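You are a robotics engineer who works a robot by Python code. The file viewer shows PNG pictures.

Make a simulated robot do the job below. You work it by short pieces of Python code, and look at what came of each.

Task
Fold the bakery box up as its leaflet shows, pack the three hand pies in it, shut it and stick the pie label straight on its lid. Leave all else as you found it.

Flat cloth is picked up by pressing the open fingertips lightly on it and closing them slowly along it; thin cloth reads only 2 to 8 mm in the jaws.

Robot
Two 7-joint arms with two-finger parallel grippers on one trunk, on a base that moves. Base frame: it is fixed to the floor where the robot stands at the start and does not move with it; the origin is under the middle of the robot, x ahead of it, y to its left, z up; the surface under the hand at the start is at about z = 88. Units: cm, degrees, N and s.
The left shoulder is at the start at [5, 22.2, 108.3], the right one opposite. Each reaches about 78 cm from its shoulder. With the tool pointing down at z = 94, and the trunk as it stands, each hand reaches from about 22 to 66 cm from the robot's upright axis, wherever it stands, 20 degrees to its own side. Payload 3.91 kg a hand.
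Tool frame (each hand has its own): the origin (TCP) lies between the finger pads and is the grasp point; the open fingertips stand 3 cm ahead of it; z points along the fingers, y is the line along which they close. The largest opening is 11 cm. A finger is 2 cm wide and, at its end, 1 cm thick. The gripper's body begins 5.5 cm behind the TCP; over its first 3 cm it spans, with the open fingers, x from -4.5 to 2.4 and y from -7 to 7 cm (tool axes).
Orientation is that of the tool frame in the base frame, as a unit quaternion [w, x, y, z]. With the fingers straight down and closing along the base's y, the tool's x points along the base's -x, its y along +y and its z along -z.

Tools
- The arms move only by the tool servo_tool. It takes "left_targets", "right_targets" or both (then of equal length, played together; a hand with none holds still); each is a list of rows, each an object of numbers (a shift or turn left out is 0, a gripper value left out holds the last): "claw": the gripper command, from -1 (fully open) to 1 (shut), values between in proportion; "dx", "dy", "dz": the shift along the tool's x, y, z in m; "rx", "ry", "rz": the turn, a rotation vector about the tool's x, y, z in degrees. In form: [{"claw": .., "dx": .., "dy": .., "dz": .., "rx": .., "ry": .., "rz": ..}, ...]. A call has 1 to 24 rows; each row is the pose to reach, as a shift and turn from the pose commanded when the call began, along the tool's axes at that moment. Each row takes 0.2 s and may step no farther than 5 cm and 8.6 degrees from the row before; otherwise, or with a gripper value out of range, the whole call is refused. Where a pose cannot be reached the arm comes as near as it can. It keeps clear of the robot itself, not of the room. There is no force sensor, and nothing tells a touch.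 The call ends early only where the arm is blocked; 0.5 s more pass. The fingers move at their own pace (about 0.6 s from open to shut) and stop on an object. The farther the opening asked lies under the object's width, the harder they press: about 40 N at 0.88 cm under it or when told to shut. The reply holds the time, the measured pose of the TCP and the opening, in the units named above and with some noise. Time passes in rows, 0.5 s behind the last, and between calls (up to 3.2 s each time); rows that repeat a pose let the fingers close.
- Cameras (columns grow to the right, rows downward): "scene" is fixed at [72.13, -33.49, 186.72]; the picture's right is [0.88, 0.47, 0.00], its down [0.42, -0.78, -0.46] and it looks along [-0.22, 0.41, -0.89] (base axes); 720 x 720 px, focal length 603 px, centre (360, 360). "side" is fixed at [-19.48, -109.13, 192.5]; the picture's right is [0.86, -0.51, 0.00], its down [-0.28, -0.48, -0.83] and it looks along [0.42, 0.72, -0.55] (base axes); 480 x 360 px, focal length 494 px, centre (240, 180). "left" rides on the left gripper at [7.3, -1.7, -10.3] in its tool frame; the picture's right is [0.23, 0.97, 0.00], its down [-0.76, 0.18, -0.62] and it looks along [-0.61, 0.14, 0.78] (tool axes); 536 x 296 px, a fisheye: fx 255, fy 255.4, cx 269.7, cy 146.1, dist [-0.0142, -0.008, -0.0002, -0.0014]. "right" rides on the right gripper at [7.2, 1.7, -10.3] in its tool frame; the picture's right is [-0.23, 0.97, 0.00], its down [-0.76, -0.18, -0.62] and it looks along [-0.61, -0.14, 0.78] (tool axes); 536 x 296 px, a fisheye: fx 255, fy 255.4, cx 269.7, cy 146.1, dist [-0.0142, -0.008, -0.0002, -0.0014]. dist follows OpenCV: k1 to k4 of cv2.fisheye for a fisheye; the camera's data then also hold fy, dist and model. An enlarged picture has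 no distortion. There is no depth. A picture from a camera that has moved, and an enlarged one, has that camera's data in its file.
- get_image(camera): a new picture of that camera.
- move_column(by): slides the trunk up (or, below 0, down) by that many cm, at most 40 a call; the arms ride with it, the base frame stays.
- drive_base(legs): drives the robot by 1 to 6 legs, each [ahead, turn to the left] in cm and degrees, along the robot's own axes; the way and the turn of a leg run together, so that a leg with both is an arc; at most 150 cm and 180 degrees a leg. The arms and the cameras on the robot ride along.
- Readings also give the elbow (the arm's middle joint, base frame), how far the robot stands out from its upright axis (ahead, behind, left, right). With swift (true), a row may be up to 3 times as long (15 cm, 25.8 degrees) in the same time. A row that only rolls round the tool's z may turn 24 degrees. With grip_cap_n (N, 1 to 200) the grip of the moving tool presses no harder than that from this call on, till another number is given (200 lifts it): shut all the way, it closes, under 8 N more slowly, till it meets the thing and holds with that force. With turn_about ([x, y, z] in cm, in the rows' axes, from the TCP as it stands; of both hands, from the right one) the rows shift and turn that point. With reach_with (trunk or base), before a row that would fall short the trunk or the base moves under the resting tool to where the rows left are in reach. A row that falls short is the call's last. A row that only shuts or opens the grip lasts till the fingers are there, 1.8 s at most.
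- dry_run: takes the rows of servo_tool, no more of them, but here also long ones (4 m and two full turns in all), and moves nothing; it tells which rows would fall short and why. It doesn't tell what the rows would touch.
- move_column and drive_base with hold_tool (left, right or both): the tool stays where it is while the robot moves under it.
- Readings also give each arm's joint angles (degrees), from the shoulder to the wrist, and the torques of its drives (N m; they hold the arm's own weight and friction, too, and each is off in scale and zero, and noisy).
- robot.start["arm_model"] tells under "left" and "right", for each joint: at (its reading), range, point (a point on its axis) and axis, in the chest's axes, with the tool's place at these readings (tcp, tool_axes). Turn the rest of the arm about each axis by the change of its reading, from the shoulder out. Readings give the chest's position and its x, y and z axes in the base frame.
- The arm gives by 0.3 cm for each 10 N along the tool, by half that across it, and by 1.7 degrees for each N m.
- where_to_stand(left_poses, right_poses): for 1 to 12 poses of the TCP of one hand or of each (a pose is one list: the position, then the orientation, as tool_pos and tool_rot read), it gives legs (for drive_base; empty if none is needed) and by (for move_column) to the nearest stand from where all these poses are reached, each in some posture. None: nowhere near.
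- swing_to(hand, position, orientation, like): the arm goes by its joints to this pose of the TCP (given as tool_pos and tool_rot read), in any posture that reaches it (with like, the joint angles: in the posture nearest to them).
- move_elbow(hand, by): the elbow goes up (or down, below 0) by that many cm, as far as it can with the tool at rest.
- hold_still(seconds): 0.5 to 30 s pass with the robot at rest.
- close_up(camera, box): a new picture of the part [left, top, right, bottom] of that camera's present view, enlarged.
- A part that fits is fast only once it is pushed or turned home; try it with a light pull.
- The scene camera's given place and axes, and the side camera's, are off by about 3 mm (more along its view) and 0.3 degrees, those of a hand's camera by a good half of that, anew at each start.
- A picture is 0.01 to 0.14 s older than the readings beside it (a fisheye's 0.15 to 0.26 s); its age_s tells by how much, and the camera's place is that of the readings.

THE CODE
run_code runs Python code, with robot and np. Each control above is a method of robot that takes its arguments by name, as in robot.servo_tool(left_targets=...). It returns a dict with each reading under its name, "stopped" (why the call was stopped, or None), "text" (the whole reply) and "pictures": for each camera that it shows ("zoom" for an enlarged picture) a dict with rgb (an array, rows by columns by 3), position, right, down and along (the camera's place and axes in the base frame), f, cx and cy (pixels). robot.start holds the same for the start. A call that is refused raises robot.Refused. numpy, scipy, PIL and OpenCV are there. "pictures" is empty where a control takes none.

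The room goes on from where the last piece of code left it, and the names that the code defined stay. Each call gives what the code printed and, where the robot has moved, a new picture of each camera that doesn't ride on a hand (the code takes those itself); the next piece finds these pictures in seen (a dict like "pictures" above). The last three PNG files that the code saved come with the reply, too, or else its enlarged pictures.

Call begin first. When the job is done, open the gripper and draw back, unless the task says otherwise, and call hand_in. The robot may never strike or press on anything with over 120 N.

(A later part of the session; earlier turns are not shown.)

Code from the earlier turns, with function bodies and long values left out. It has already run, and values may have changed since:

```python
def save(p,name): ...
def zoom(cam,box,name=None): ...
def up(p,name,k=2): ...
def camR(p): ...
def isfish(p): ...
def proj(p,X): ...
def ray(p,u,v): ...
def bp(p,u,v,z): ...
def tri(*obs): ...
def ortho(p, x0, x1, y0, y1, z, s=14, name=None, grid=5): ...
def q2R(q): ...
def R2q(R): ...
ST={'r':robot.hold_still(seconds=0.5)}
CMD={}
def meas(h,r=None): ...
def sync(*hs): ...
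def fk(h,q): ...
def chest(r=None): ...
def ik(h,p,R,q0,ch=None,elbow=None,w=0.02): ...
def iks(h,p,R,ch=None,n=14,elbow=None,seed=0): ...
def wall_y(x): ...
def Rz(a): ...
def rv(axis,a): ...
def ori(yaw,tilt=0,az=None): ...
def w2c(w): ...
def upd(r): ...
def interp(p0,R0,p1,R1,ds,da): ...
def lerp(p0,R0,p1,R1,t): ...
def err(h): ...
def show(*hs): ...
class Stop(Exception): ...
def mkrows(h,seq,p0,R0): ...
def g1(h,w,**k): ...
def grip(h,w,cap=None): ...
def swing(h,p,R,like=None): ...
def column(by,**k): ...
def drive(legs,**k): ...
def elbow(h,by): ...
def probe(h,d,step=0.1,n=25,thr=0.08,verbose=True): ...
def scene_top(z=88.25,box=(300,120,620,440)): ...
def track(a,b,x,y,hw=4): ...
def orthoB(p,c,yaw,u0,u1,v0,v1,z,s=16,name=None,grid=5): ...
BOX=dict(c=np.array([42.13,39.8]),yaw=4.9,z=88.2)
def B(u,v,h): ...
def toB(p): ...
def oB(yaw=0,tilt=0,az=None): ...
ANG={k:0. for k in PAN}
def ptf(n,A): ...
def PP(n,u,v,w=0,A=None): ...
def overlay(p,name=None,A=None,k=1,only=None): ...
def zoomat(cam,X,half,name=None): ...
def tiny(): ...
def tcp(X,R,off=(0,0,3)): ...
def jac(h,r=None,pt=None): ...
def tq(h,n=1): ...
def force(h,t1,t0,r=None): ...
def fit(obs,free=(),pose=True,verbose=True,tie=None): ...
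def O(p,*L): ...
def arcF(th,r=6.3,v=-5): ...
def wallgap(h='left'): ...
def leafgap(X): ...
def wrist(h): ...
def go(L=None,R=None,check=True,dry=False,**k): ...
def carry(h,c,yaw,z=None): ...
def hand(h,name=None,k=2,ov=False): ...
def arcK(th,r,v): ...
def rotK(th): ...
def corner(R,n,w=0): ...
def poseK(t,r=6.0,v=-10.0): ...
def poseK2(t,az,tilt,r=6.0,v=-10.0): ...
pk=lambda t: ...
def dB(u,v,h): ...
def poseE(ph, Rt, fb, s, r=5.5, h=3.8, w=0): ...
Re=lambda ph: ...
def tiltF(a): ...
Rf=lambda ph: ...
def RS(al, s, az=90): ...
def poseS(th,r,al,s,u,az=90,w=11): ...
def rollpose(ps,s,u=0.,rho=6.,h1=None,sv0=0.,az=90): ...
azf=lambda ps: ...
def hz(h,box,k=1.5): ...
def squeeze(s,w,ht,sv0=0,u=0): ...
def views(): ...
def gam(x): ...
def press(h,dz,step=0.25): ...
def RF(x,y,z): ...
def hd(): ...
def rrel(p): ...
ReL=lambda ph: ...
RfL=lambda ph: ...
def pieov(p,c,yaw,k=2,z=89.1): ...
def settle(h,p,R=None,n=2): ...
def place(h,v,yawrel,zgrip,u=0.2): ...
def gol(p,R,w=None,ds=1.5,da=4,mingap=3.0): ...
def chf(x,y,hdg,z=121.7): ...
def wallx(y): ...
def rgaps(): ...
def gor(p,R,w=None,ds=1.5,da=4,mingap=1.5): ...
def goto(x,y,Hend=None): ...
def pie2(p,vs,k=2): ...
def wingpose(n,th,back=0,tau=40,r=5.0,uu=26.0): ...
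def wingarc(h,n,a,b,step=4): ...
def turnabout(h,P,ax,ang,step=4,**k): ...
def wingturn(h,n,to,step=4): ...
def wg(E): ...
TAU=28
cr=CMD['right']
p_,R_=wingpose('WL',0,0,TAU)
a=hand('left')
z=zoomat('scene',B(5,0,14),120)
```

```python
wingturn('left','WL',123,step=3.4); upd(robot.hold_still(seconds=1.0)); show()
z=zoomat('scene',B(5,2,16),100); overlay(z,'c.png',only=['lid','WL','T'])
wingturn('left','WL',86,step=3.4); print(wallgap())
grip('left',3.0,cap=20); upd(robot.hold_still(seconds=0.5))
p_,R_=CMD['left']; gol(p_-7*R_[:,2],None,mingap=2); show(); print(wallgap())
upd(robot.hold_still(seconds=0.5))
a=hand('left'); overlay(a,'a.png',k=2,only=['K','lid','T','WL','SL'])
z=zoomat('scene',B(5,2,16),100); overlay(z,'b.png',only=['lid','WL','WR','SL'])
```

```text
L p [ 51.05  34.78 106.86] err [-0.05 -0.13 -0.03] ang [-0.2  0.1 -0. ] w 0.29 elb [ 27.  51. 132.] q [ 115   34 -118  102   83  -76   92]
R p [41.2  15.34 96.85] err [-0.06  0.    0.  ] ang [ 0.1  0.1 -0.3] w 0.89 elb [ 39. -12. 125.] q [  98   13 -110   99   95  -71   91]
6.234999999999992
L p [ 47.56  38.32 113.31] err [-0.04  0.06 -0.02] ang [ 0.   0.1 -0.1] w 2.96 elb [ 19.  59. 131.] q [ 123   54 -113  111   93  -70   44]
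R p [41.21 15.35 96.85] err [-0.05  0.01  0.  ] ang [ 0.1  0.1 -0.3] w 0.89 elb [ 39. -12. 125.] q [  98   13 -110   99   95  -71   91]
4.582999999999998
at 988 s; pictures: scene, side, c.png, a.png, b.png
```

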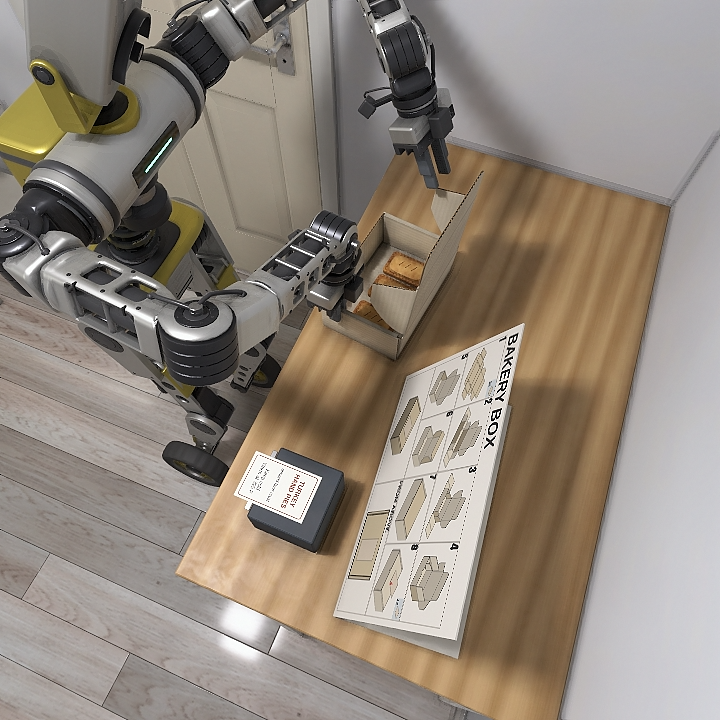

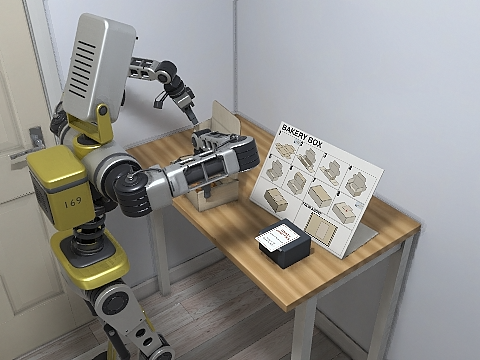

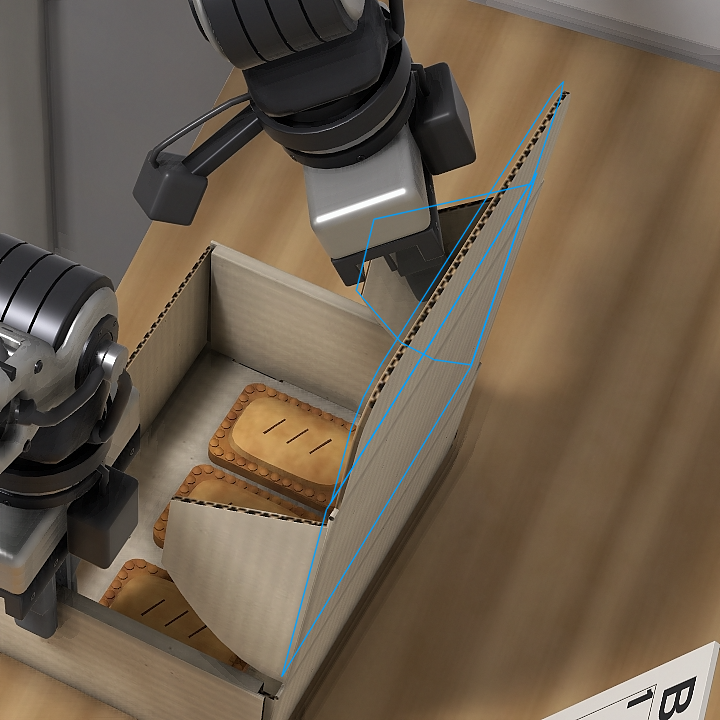

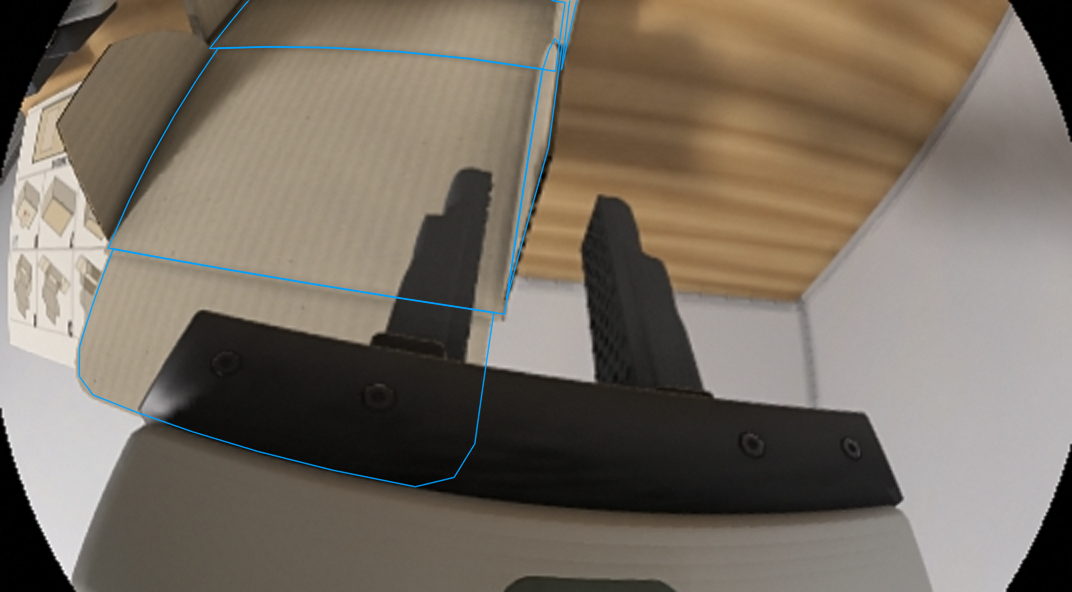

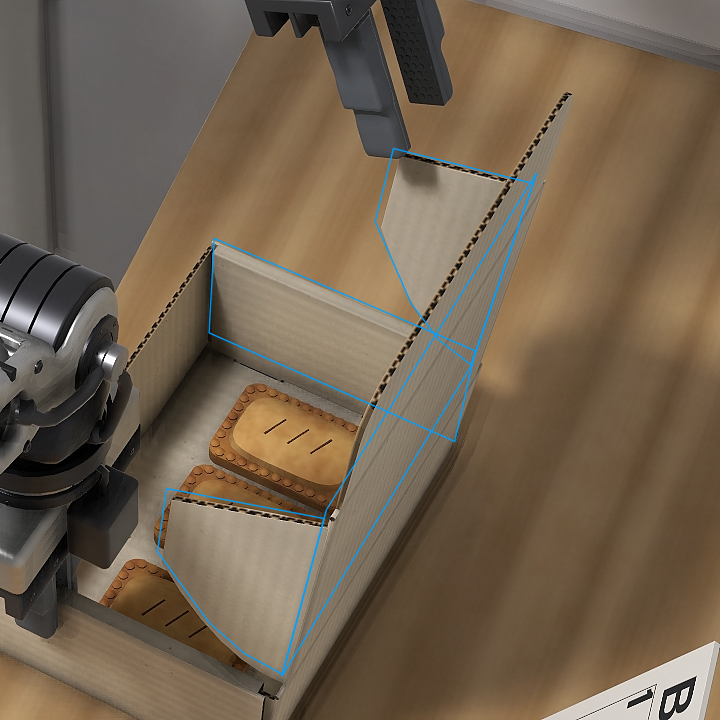

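```python
ANG['WL']=84.5; ANG['lid']=-3
def tuckpose(ph,back=0,sg=1,v=3.0,d=5.2,lean=0):
    A=dict(ANG); A['T']=ph; P=PP('T',30.5+d,v,A=A); t=PP('T',31.5+d,v,A=A)-P; ev=PP('T',30.5+d,v+1,A=A)-P
    z=-(np.cos(np.radians(lean))*t+np.sin(np.radians(lean))*ev); x=sg*(np.cos(np.radians(lean))*ev-np.sin(np.radians(lean))*t); R=np.array([x,np.cross(z,x),z]).T
    return P-back*z,R
for sg in (1,-1):
  for lean in (0,15):
    q=ST['r']['left_joint angles']; print('sg',sg,'lean',lean)
    for ph,bk in [(0,7),(0,0),(25,0),(50,0),(75,0),(102,0),(62,0),(62,7)]:
        p_,R_=tuckpose(ph,bk,sg,lean=lean); q,e,E=ik('left',p_,R_,q); print('  ',ph,bk,toB(p_).round(1),q.round(0),round(e,2),E.round(0),round(wg(E),1))
```

```text
sg 1 lean 0
   0 7 [10.3  3.  34.9] [ 113.    5.  -98.   32.  109. -112.  -70.] 0.01 [ 32.  38. 133.] 26.8
   0 0 [ 9.7  3.  27.9] [ 108.   14.  -99.   50.  109. -103.  -61.] 0.0 [ 32.  42. 130.] 22.3
   25 0 [ 7.5  3.  27.6] [111.  33. -96.  90.  92. -82. -40.] 0.0 [ 28.  51. 130.] 13.2
   50 0 [ 5.6  3.  26.4] [106.  44. -96. 116.  61. -72. -19.] 0.0 [ 25.  55. 128.] 8.3
   75 0 [ 4.4  3.  24.5] [ 94.  49. -99. 130.  17. -72.   1.] 0.0 [ 23.  57. 123.] 6.3
   102 0 [ 4.1  3.  22.1] [  80.   47. -109.  126.  -33.  -79.   19.] 0.0 [ 24.  57. 117.] 7.1
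   62 0 [ 4.9  3.  25.6] [ 98.  48. -93. 124.  40. -72. -11.] 0.0 [ 24.  57. 124.] 7.0
   62 7 [-1.   3.  29.4] [104.  52. -89. 136.  49. -80.  -9.] 0.0 [ 22.  58. 126.] 5.4
sg 1 lean 15
   0 7 [10.3  4.8 34.7] [ 111.   14.  -91.   35.  115. -109.  -69.] 0.01 [ 32.  42. 132.] 22.5
   0 0 [ 9.7  3.  27.9] [105.  20. -92.  51. 115. -99. -62.] 0.0 [ 32.  45. 129.] 19.3
   25 0 [ 7.5  3.  27.6] [105.  39. -89.  90.  99. -75. -48.] 0.0 [ 27.  54. 128.] 10.3
   50 0 [ 5.6  3.  26.4] [ 99.  52. -88. 115.  69. -58. -33.] 0.0 [ 22.  58. 124.] 5.4
   75 0 [ 4.4  3.  24.5] [ 80.  59. -84. 129.  21. -50. -13.] 0.0 [ 19.  60. 119.] 3.1
   102 0 [ 4.1  3.  22.1] [ 59.  58. -84. 125. -41. -48.  14.] 0.0 [ 18.  60. 112.] 3.6
   62 0 [ 4.9  3.  25.6] [ 85.  56. -79. 124.  47. -56. -26.] 0.0 [ 21.  59. 120.] 4.1
   62 7 [-0.8  4.8 29.3] [ 90.  65. -75. 134.  56. -60. -27.] 0.0 [ 16.  62. 122.] 1.4
sg -1 lean 0
   0 7 [10.3  3.  34.9] [ 116.    5. -107.   31.  117. -109.  109.] 0.0 [ 32.  37. 134.] 27.0
   0 0 [ 9.7  3.  27.9] [ 112.   13. -107.   50.  116.  -99.  118.] 0.0 [ 32.  42. 132.] 22.7
   25 0 [ 7.5  3.  27.6] [ 117.   32. -106.   90.   98.  -76.  139.] 0.0 [ 27.  50. 133.] 13.7
   50 0 [ 5.6  3.  26.4] [ 115.   43. -106.  116.   64.  -66.  164.] 0.0 [ 24.  55. 131.] 8.8
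   75 0 [ 4.4  3.  24.5] [ 81.  50. -85. 130.  16. -75. 172.] 0.0 [ 23.  57. 118.] 6.2
   102 0 [ 4.1  3.  22.1] [ 37.  44. -61. 126. -38. -61. 172.] 0.0 [ 17.  55. 104.] 8.2
   62 0 [ 4.9  3.  25.6] [ 60.  38. -50. 124.  29. -90. 144.] 0.0 [ 25.  53. 110.] 10.6
   62 7 [-1.   3.  29.4] [  63.   39.  -45.  136.   36. -102.  148.] 0.0 [ 25.  54. 112.] 9.9
sg -1 lean 15
   0 7 [10.3  4.8 34.7] [ 114.   13. -103.   35.  126. -106.  109.] 0.0 [ 31.  42. 133.] 22.7
   0 0 [ 9.7  3.  27.9] [ 110.   19. -104.   51.  125.  -94.  116.] 0.0 [ 31.  45. 131.] 19.6
   25 0 [ 7.5  3.  27.6] [ 114.   38. -103.   90.  107.  -68.  130.] 0.0 [ 26.  53. 131.] 10.6
   50 0 [ 5.6  3.  26.4] [ 110.   51. -102.  115.   71.  -52.  150.] 0.0 [ 22.  58. 128.] 5.6
   75 0 [ 4.4  3.  24.5] [ 88.  59. -93. 129.  19. -48. 172.] 0.0 [ 19.  60. 121.] 3.1
   102 0 [ 4.1  3.  22.1] [ 30.  50. -50. 125. -34. -36. 172.] 0.0 [ 14.  57. 105.] 5.7
   62 0 [ 4.9  3.  25.6] [ 59.  48. -49. 124.  45. -69. 140.] 0.0 [ 21.  57. 112.] 6.5
   62 7 [-0.8  4.8 29.3] [ 61.  57. -43. 134.  54. -74. 143.] 0.0 [ 18.  60. 114.] 3.4
at 988 s; pictures: none, as the robot has not moved
```

```python
p_,R_=tuckpose(0,6.6)
gol(B(1,6,35.5),oB(-25,15,0),w=3.5,mingap=2); show('left'); print(wallgap())
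gol(p_+[-2,0,1.2],R_); show('left')
gol(p_,R_); settle('left',p_,n=1); show('left'); print(wallgap())
upd(robot.hold_still(seconds=0.5))
a=hand('left'); overlay(a,'a.png',k=2,only=['K','lid','T','WL','SL'])
z=zoomat('scene',B(8,2,26),100); overlay(z,'b.png',only=['lid','T'])
```

```text
L p [ 47.57  33.07 123.53] err [ 0.05  0.11 -0.17] ang [-0.3  0.2 -0. ] w 3.44 elb [ 22.  53. 137.] q [ 129   39 -104   94  110  -88   21]
10.601999999999997
L p [ 54.87  29.46 123.8 ] err [ 0.12 -0.3  -0.09] ang [-0.2  0.4  0. ] w 3.44 elb [ 31.  40. 134.] q [ 116   11  -99   43  113 -110  -63]
L p [ 56.77  29.81 122.76] err [ 0.18 -0.11 -0.26] ang [-0.1  0.1  0. ] w 3.44 elb [ 32.  38. 134.] q [ 114    6 -100   33  111 -111  -69]
26.286
at 1000 s; pictures: scene, side, a.png, b.png
```

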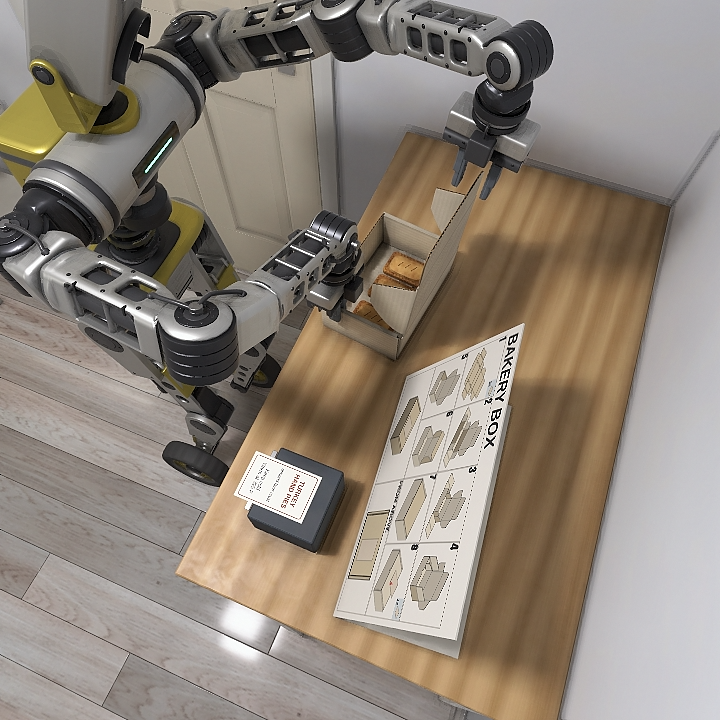

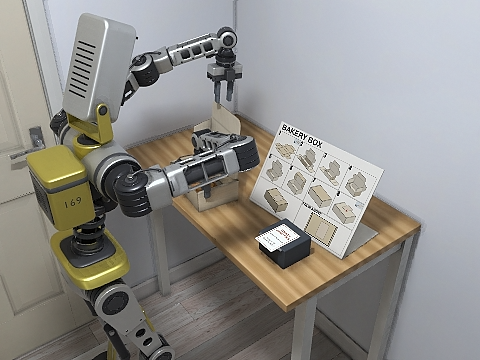

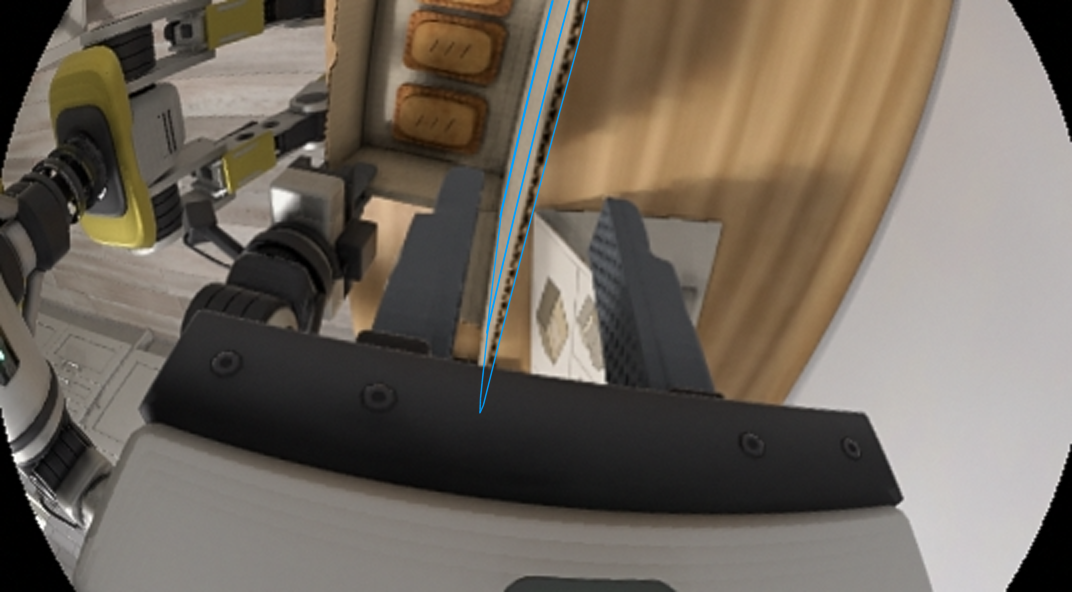

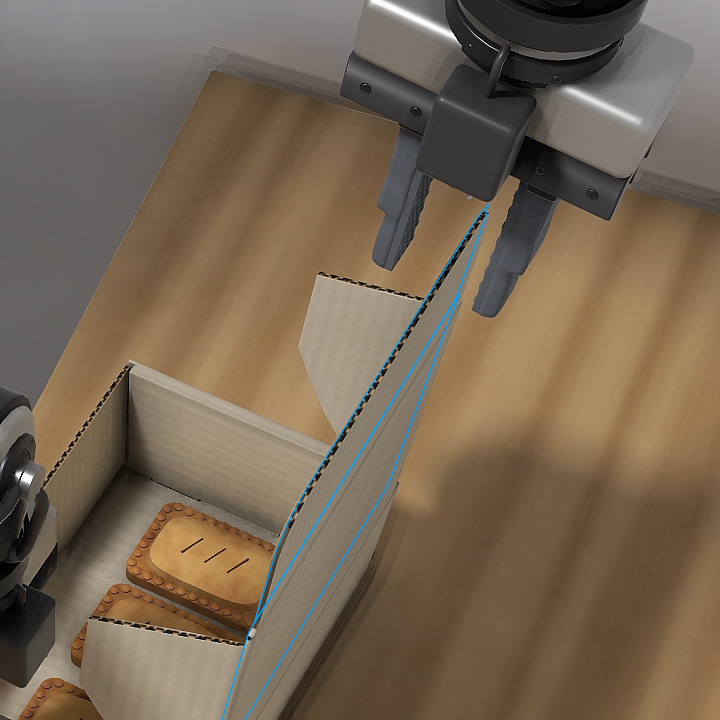

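```python
p_,R_=tuckpose(0,0)
gol(p_,R_,ds=1.2); settle('left',p_,n=1); show('left')
grip('left',0,cap=14); upd(robot.hold_still(seconds=0.6)); show('left')
def tuckturn(h,to,step=3.4):
    P=PP('lid',30.5,0); ax=PP('lid',30.5,-1)-P
    turnabout(h,P,ax,to-ANG['T'],step); ANG['T']=to
for th in range(12,61,12):
    g0=wallgap(); tuckturn('left',th); g=wallgap()
    print(th,round(g,1),err('left')[0].round(2),end='; ')
    if g+min(0,g-g0)<2.5: print('stop'); break
print(); show()
upd(robot.hold_still(seconds=0.5))
a=hand('left'); overlay(a,'a.png',k=2,only=['K','lid','T','WL','SL'])
z=zoomat('scene',B(5,0,16),120); overlay(z,'b.png',only=['base','F','K','lid','T','WL','WR','SR','SL'])
```

```text
L p [ 56.3   29.86 116.18] err [ 0.16 -0.04 -0.1 ] ang [-0.1  0.1  0. ] w 3.44 elb [ 32.  42. 131.] q [ 109   14 -101   50  111 -102  -61]
L p [ 56.15  29.86 116.12] err [ 0.01 -0.04 -0.16] ang [-0.3 -0.1  0. ] w 0.25 elb [ 32.  42. 131.] q [ 109   14 -101   50  111 -102  -62]
12 17.4 [-0.07 -0.19 -0.09]; 24 13.8 [-0.01 -0.13 -0.03]; 36 11.1 [-0.06 -0.13  0.11]; 48 8.8 [-0.08 -0.25 -0.05]; 60 7.6 [ 0.06 -0.13 -0.05]; 
L p [ 51.37  29.88 113.91] err [ 0.06 -0.13 -0.05] ang [-0.1  0.1 -0.4] w 0.23 elb [ 23.  56. 130.] q [ 114   45 -110  123   46  -64   -4]
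R p [41.21 15.35 96.88] err [-0.05  0.01  0.03] ang [ 0.2 -0.  -0.2] w 0.89 elb [ 39. -12. 125.] q [  98   13 -110   99   95  -71   91]
at 1012 s; pictures: scene, side, a.png, b.png
```

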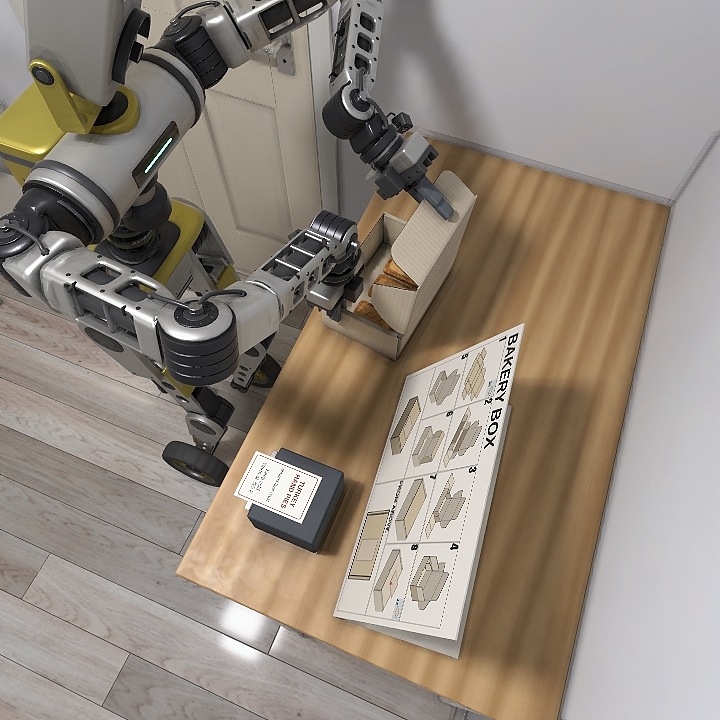

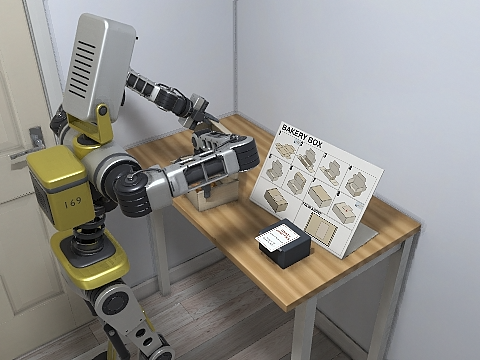

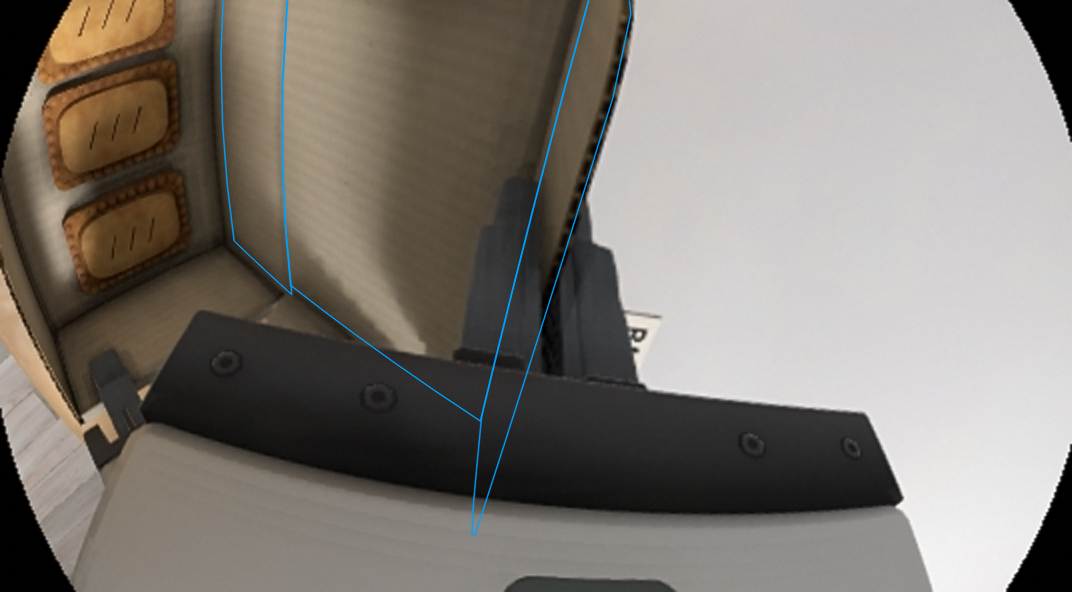

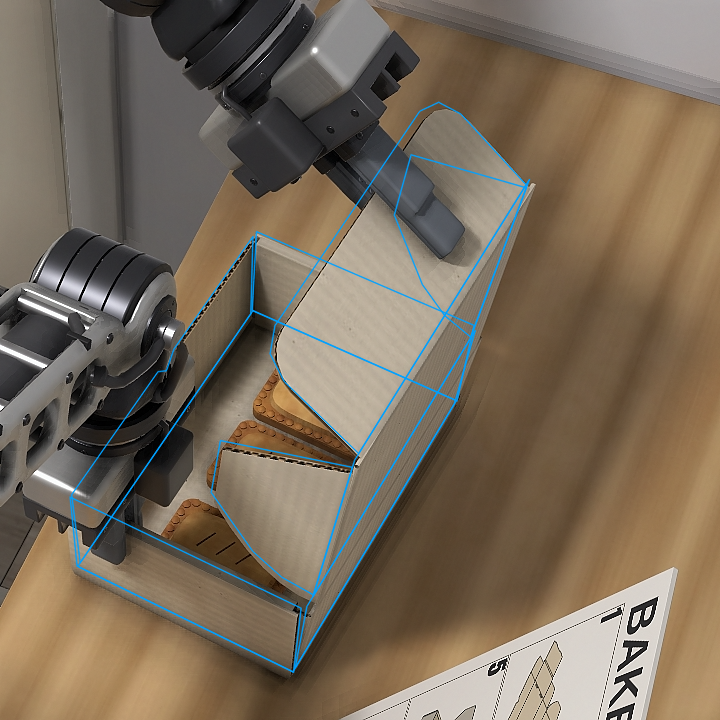

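```python
tuckturn('left',80); print(wallgap()); tuckturn('left',102); print(wallgap()); show('left')
tuckturn('left',63); print(wallgap())
grip('left',3.0,cap=20); upd(robot.hold_still(seconds=0.5))
p_,R_=CMD['left']; gol(p_-6.5*R_[:,2],None,mingap=2); show(); print(wallgap())
upd(robot.hold_still(seconds=0.5))
a=hand('left'); overlay(a,'a.png',k=2,only=['K','lid','T','WL','SL'])
z=zoomat('scene',B(5,0,16),120); overlay(z,'b.png',only=['base','F','K','lid','T','WL','WR','SR','SL'])
```

```text
7.141999999999996
8.131
L p [ 50.49  29.93 110.23] err [ 0.07 -0.1   0.  ] ang [-0.   0.1 -0.3] w 0.23 elb [ 25.  56. 120.] q [  91   44 -121  126  -30  -83   26]
7.606000000000002
L p [ 45.83  30.08 116.94] err [ 0.18 -0.05 -0.23] ang [ 0.  -0.2 -0.1] w 3.05 elb [ 20.  57. 131.] q [ 119   51 -108  136   47  -71    0]
R p [41.2  15.34 96.86] err [-0.06  0.    0.01] ang [ 0.2 -0.  -0.1] w 0.89 elb [ 39. -12. 125.] q [  98   13 -110   99   95  -71   91]
6.076999999999991
at 1022 s; pictures: scene, side, a.png, b.png
```

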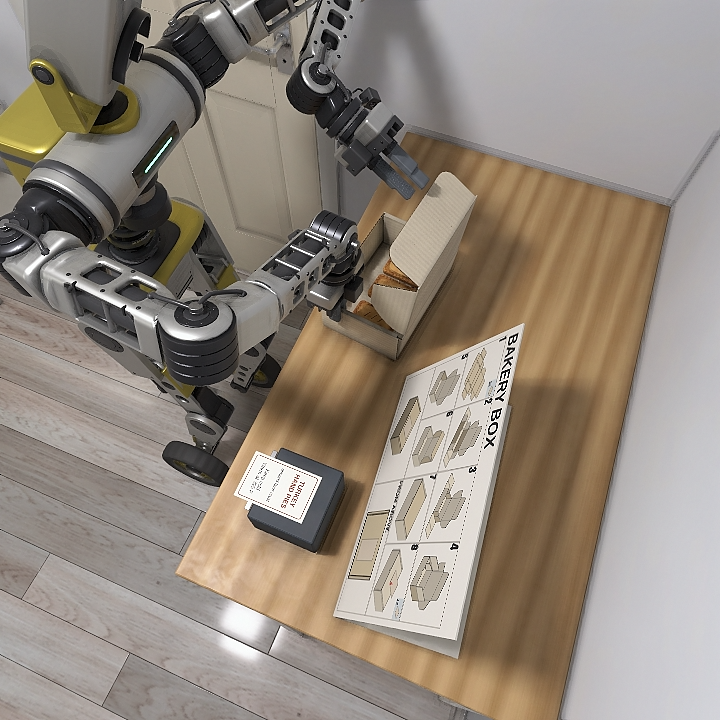

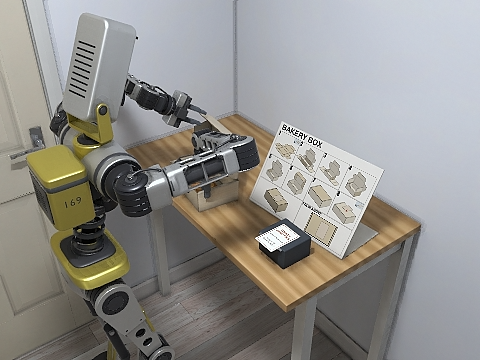

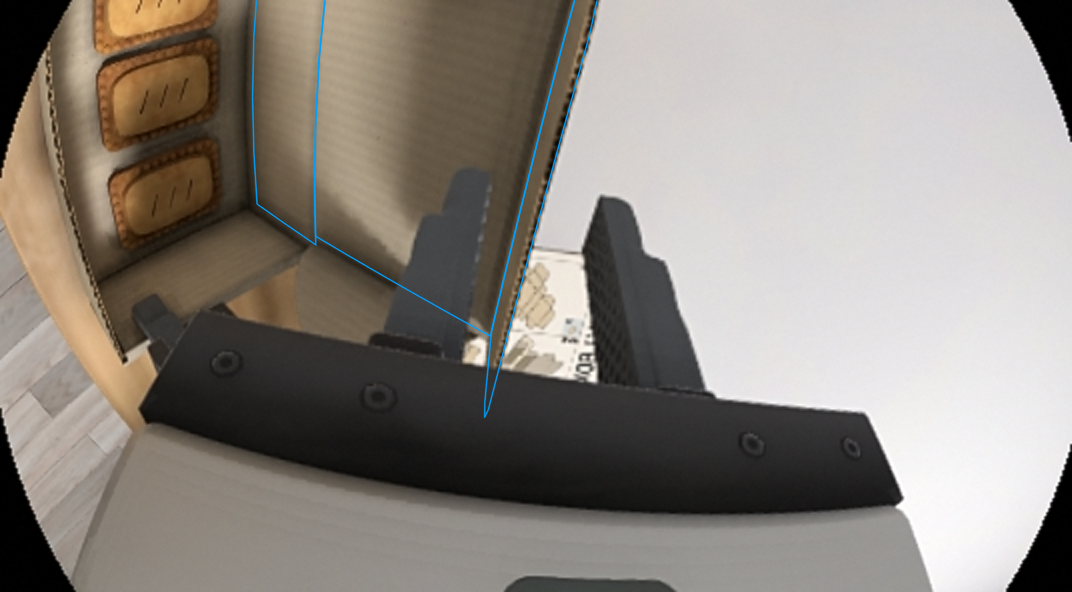

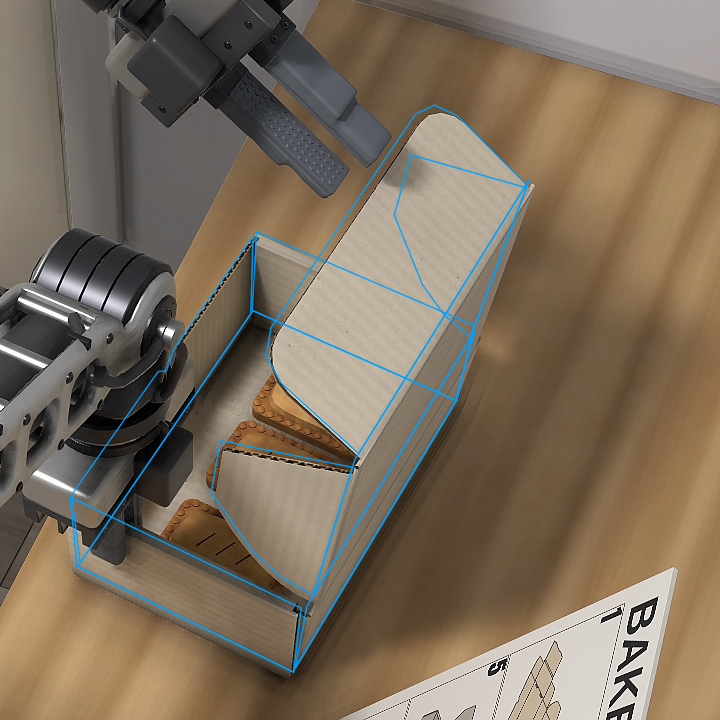

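```python
ANG['T']=64
grip('right',3.5,cap=20); upd(robot.hold_still(seconds=0.5))
g1('right',[(CMD['right'][0]+[-0.5,0,6.5],None),(B(-8,-22,14),None),(RF(36,-30,104),oB(20))],ds=1.8); show('right')
def lidpts(th,ph,dA,dB,v=0):
    A=dict(ANG); A['lid']=th+90-ANG['K']; A['T']=ph
    return PP('lid',30.5-dA,v,-0.15,A=A),PP('T',30.5+dB,v,-0.15,A=A),PP('T',37.9,v,0,A=A)
def Rstr(tilt): return oB(-90,tilt,0)
def poseA(th,dA,w,tilt,v=0,off=0):
    a,_,_=lidpts(th,64,dA,5,v); R=Rstr(tilt); e=R[:,1]*np.sign(R[:,1]@dB(1,0,0))
    return a+off*dB(1,0,0)-e*w/2-3*R[:,2],R,w
def poseAB(th,ph,dA,dB_,v=0):
    a,b,_=lidpts(th,ph,dA,dB_,v); c_=toB(a)-toB(b); w=np.linalg.norm(c_); tilt=np.degrees(np.arctan2(c_[2],c_[0])); R=Rstr(tilt)
    return (a+b)/2-3*R[:,2],R,w
print('outer side check',toB(lidpts(0,64,3,5)[0]),toB(PP('lid',27.5,0,0,A={**ANG,'lid':2})))
q=ST['r']['left_joint angles']
for name,P in [('pre',poseA(-5,-6,11,0,off=1.2)),('in',poseA(-5,3.2,11,0,off=1.2)),('25',poseA(25,4,11,0)),('50',poseA(50,4.6,11,-5)),('ab64',poseAB(50,64,4.6,5.2)),('ab106',poseAB(52,106,4.6,5.2)),('ab68',poseAB(68,106,4.6,5.2))]:
    q,e,E=ik('left',P[0],P[1],q); print(name,toB(P[0]).round(1),round(P[2],1),round(np.degrees(np.arcsin(P[1][:,2]@dB(1,0,0))),1),q.round(0),round(e,2),E.round(0),round(wg(E),1))
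for th,ph in [(50,64),(52,100),(52,106),(62,106),(68,106),(72,104)]: print(th,ph,[toB(x).round(1) for x in lidpts(th,ph,4.6,5.2)])
z=zoomat('scene',B(5,0,16),120); overlay(z,'b.png',only=['base','F','K','lid','T','WL','WR','SR','SL'])
z2=zoomat('side',B(4,0,15),62); overlay(z2,'c.png',k=2,only=['base','F','K','lid','T','WL','WR','SR','SL'])
```

```text
R p [ 41.14 -14.66 103.79] err [-0.15  0.13 -0.21] ang [ 0.4 -0.2  0.2] w 3.49 elb [ 23. -37. 125.] q [ 111   73 -112  122   95  -85   35]
outer side check [ 8.13 -0.   19.8 ] [ 7.98 -0.   19.8 ]
pre [ 5.6 -0.  31.7] 11 0.0 [ 108.   20.  -86.   69.  103. -106.  -46.] 0.0 [ 31.  45. 131.] 19.3
in [ 4.8  0.  22.5] 11 0.0 [100.  24. -89.  80.  98. -96. -41.] 0.0 [ 31.  47. 126.] 17.0
25 [-2.  -0.  20.8] 11 0.0 [ 99.  33. -89. 100.  98. -94. -29.] 0.0 [ 29.  51. 126.] 12.9
50 [-5.   0.  18.1] 11 -5.0 [ 96.  35. -91. 105. 100. -94. -27.] 0.0 [ 29.  52. 124.] 12.1
ab64 [-3.7 -0.  18. ] 8.5 -5.9 [ 96.  33. -91. 101. 100. -94. -29.] 0.0 [ 29.  51. 124.] 12.8
ab106 [-4.   0.  16.2] 6.2 19.5 [ 93.  41. -92. 122.  73. -83. -15.] 0.0 [ 27.  55. 123.] 9.5
ab68 [-5.8 -0.  12.6] 6.2 35.5 [ 86.  44. -98. 135.  44. -82.  -1.] 0.0 [ 26.  56. 119.] 8.1
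50 64 [array([ 0.2,  0. , 14.6]), array([-8.2,  0. , 15.5]), array([-10.2,  -0. ,  14.5])]
52 100 [array([-0. , -0. , 14.4]), array([-6.3, -0. , 12.5]), array([-7.2, -0. , 10.5])]
52 106 [array([-0. , -0. , 14.4]), array([-5.9,  0. , 12.3]), array([-6.5, -0. , 10.2])]
62 106 [array([-1. ,  0. , 12.9]), array([-6.4, -0. ,  9.8]), array([-6.7,  0. ,  7.7])]
68 106 [array([-1.5, -0. , 11.9]), array([-6.5,  0. ,  8.3]), array([-6.6, -0. ,  6.1])]
72 104 [array([-1.8,  0. , 11.2]), array([-6.7, -0. ,  7.3]), array([-6.7, -0. ,  5.1])]
at 1029 s; pictures: scene, side, b.png, c.png
```

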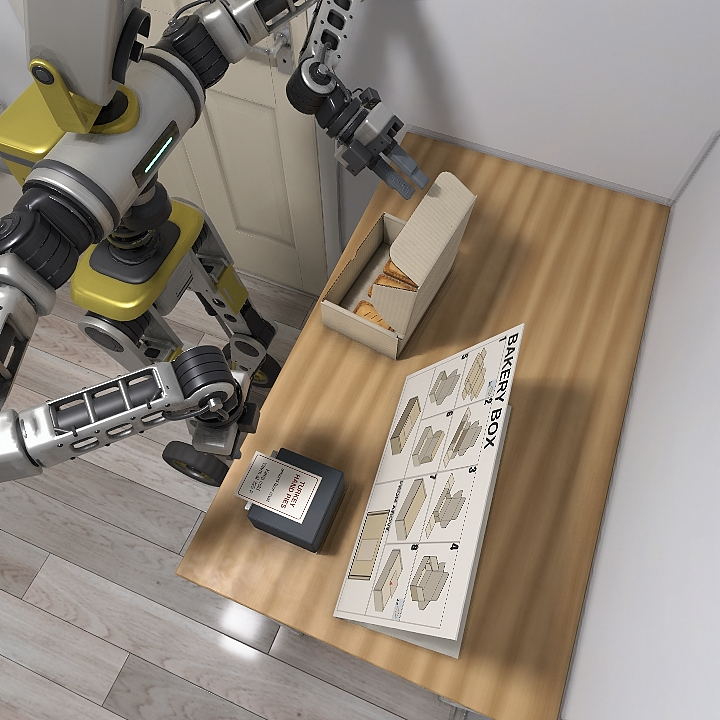

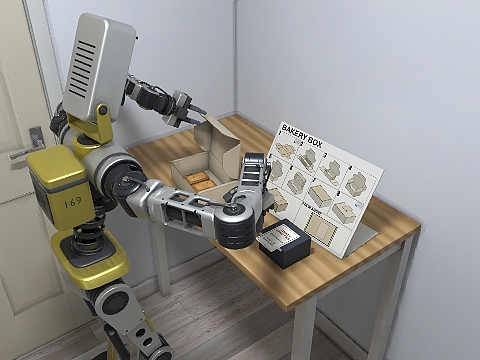

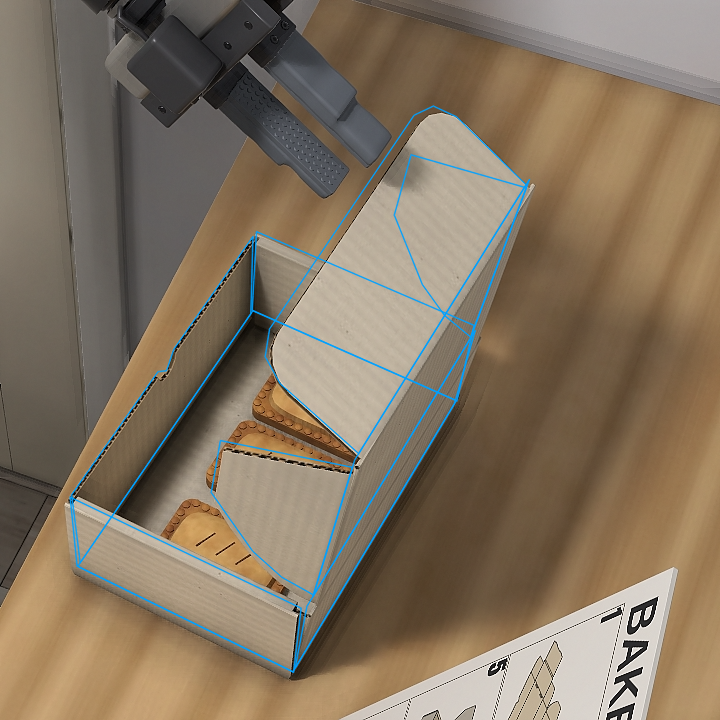

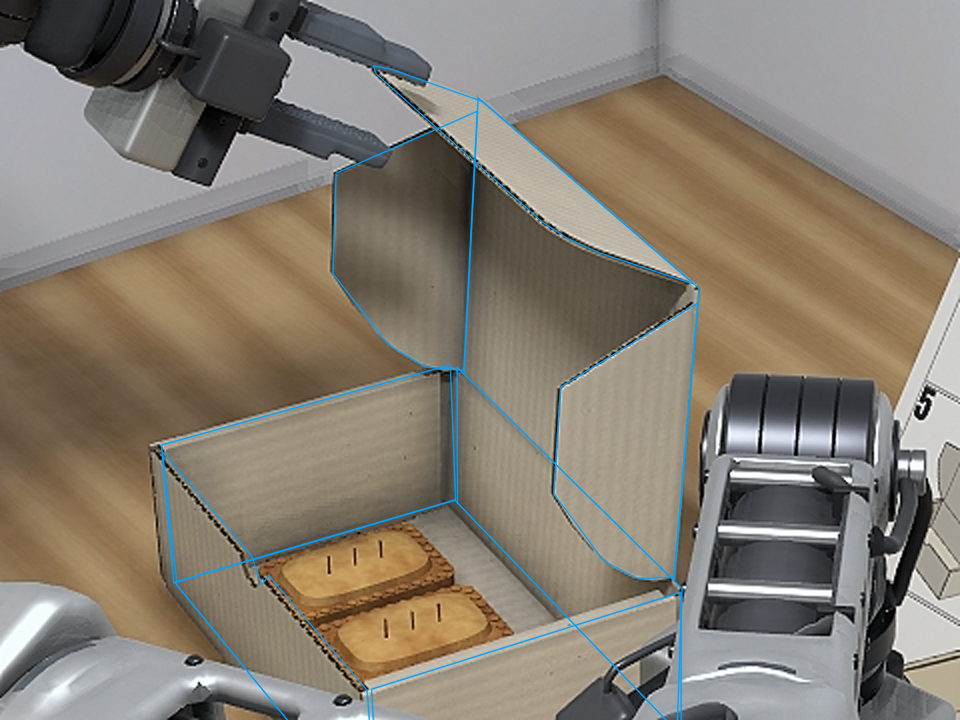

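```python
P=poseA(-5,-6.5,11,0,off=1.2)
gol(B(-0.5,1.5,33),Rstr(30),mingap=2); gol(P[0],P[1],w=11); settle('left',P[0],n=1); show('left'); print(wallgap())
grip('left',11,cap=30)
P=poseA(-5,3.0,11,0,off=1.0); gol(P[0],P[1],ds=1.2); show('left')
upd(robot.hold_still(seconds=0.5))
a=hand('left'); overlay(a,'a.png',k=2,only=['F','lid','T'])
z2=zoomat('side',B(4,0,18),62); overlay(z2,'c.png',k=2,only=['lid','T'])
```

```text
L p [ 51.98  26.72 120.23] err [ 0.03 -0.22 -0.16] ang [-0.3 -0.2 -0.1] w 10.96 elb [ 30.  44. 134.] q [ 117   19 -100   68  114  -98  -49]
19.900000000000006
L p [ 51.29  26.98 110.9 ] err [ 0.24  0.1  -0.04] ang [-0.3 -0.2 -0.1] w 10.96 elb [ 30.  47. 131.] q [ 110   24 -105   80  110  -87  -44]
at 1040 s; pictures: scene, side, a.png, c.png
```

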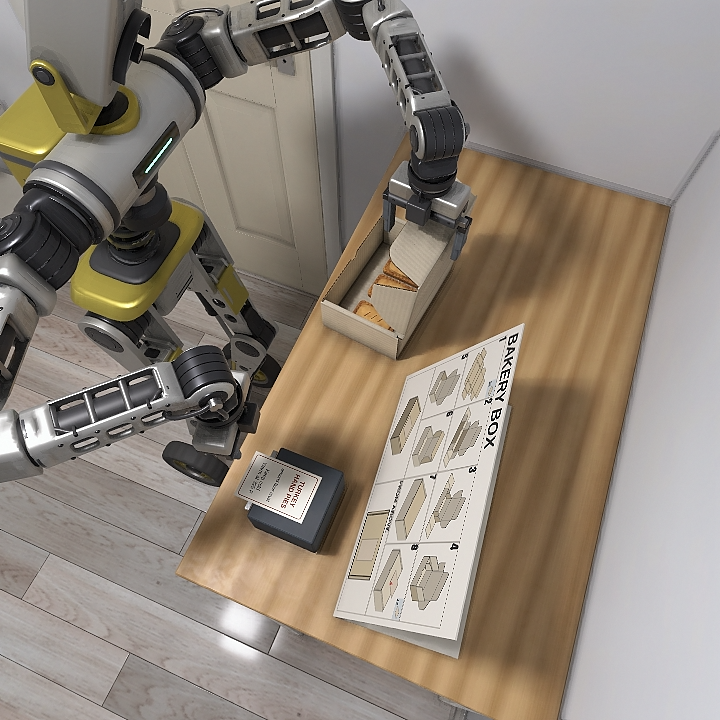

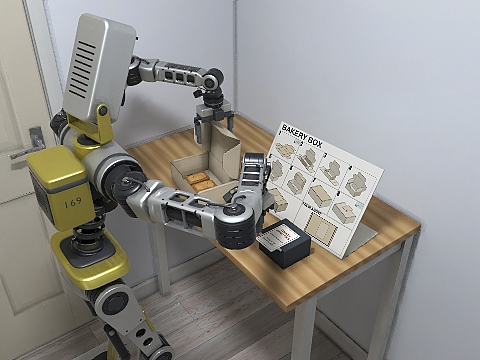

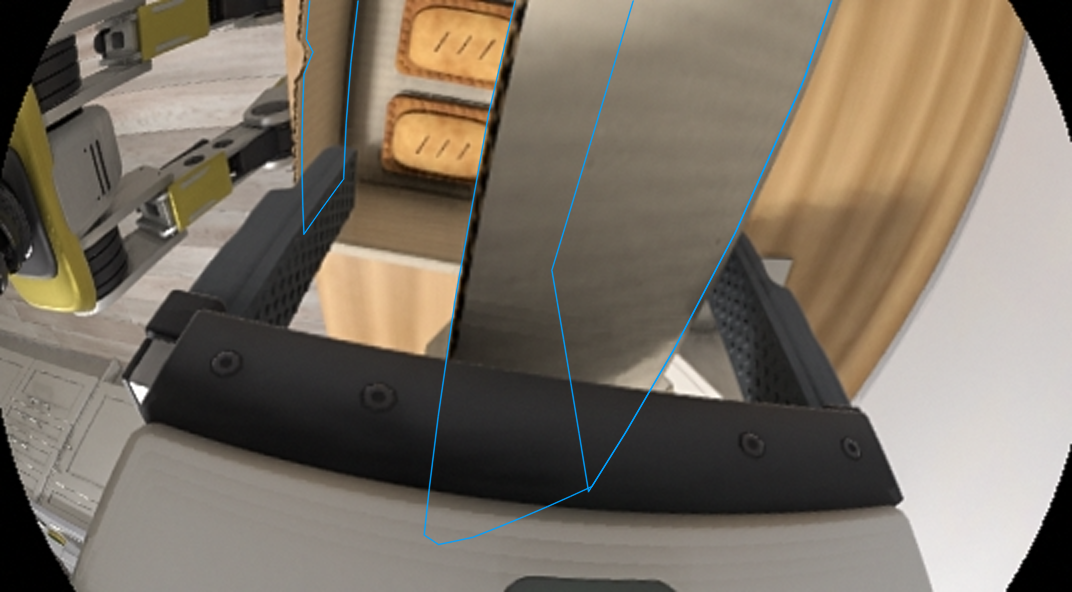

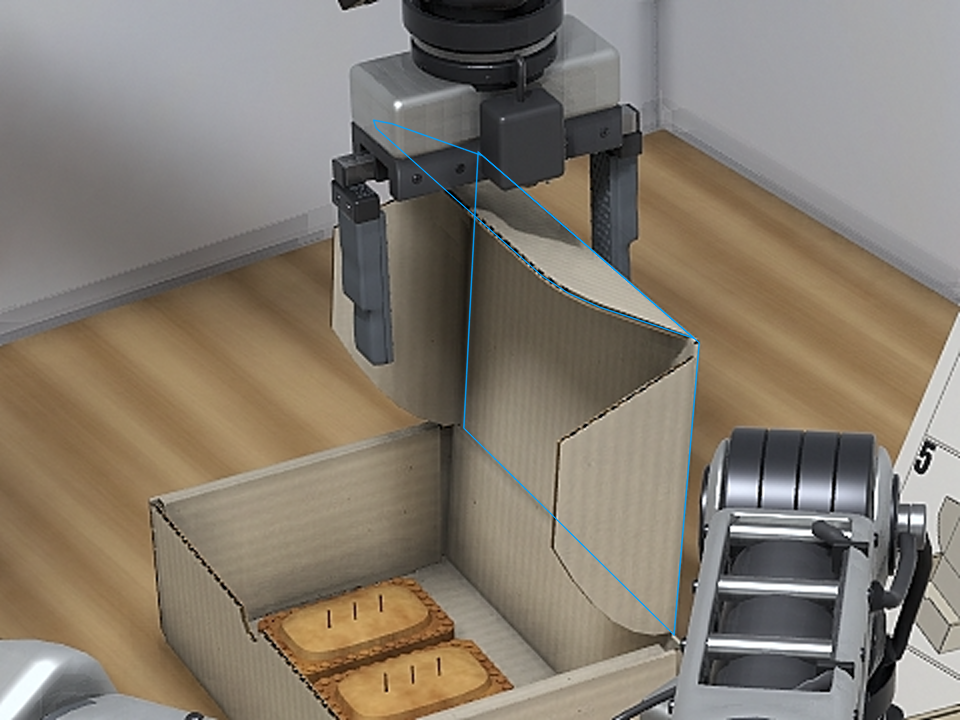

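```python
def lidto(th0_,th1,d0,d1,t0,t1,w=11,step=3):
    N=int(np.ceil(abs(th1-th0_)/step)); W=[poseA(th0_+(th1-th0_)*k/N,d0+(d1-d0)*k/N,w,t0+(t1-t0)*k/N) for k in range(1,N+1)]
    g1('left',W,ds=1.2,da=4); ANG['lid']=th1+90-ANG['K']
g1('left',poseA(-5,3.0,11,0,off=0.3),ds=0.5)
lidto(-5,25,3.0,3.8,0,0); show('left'); print(wallgap())
upd(robot.hold_still(seconds=0.5))
a=hand('left'); overlay(a,'a.png',k=2,only=['F','lid','T'])
z=zoomat('scene',B(2,0,12),100); overlay(z,'b.png',only=['base','F','K','lid','T','WR','SR'])
z2=zoomat('side',B(2,0,13),52); overlay(z2,'c.png',k=2,only=['lid','T','WL','WR','F'])
```

```text
L p [ 44.38  27.12 109.13] err [ 0.07  0.09 -0.09] ang [-0.2 -0.4 -0.1] w 10.98 elb [ 28.  50. 131.] q [ 112   32 -106  101  108  -83  -32]
13.639999999999993
at 1043 s; pictures: scene, side, a.png, b.png, c.png
```

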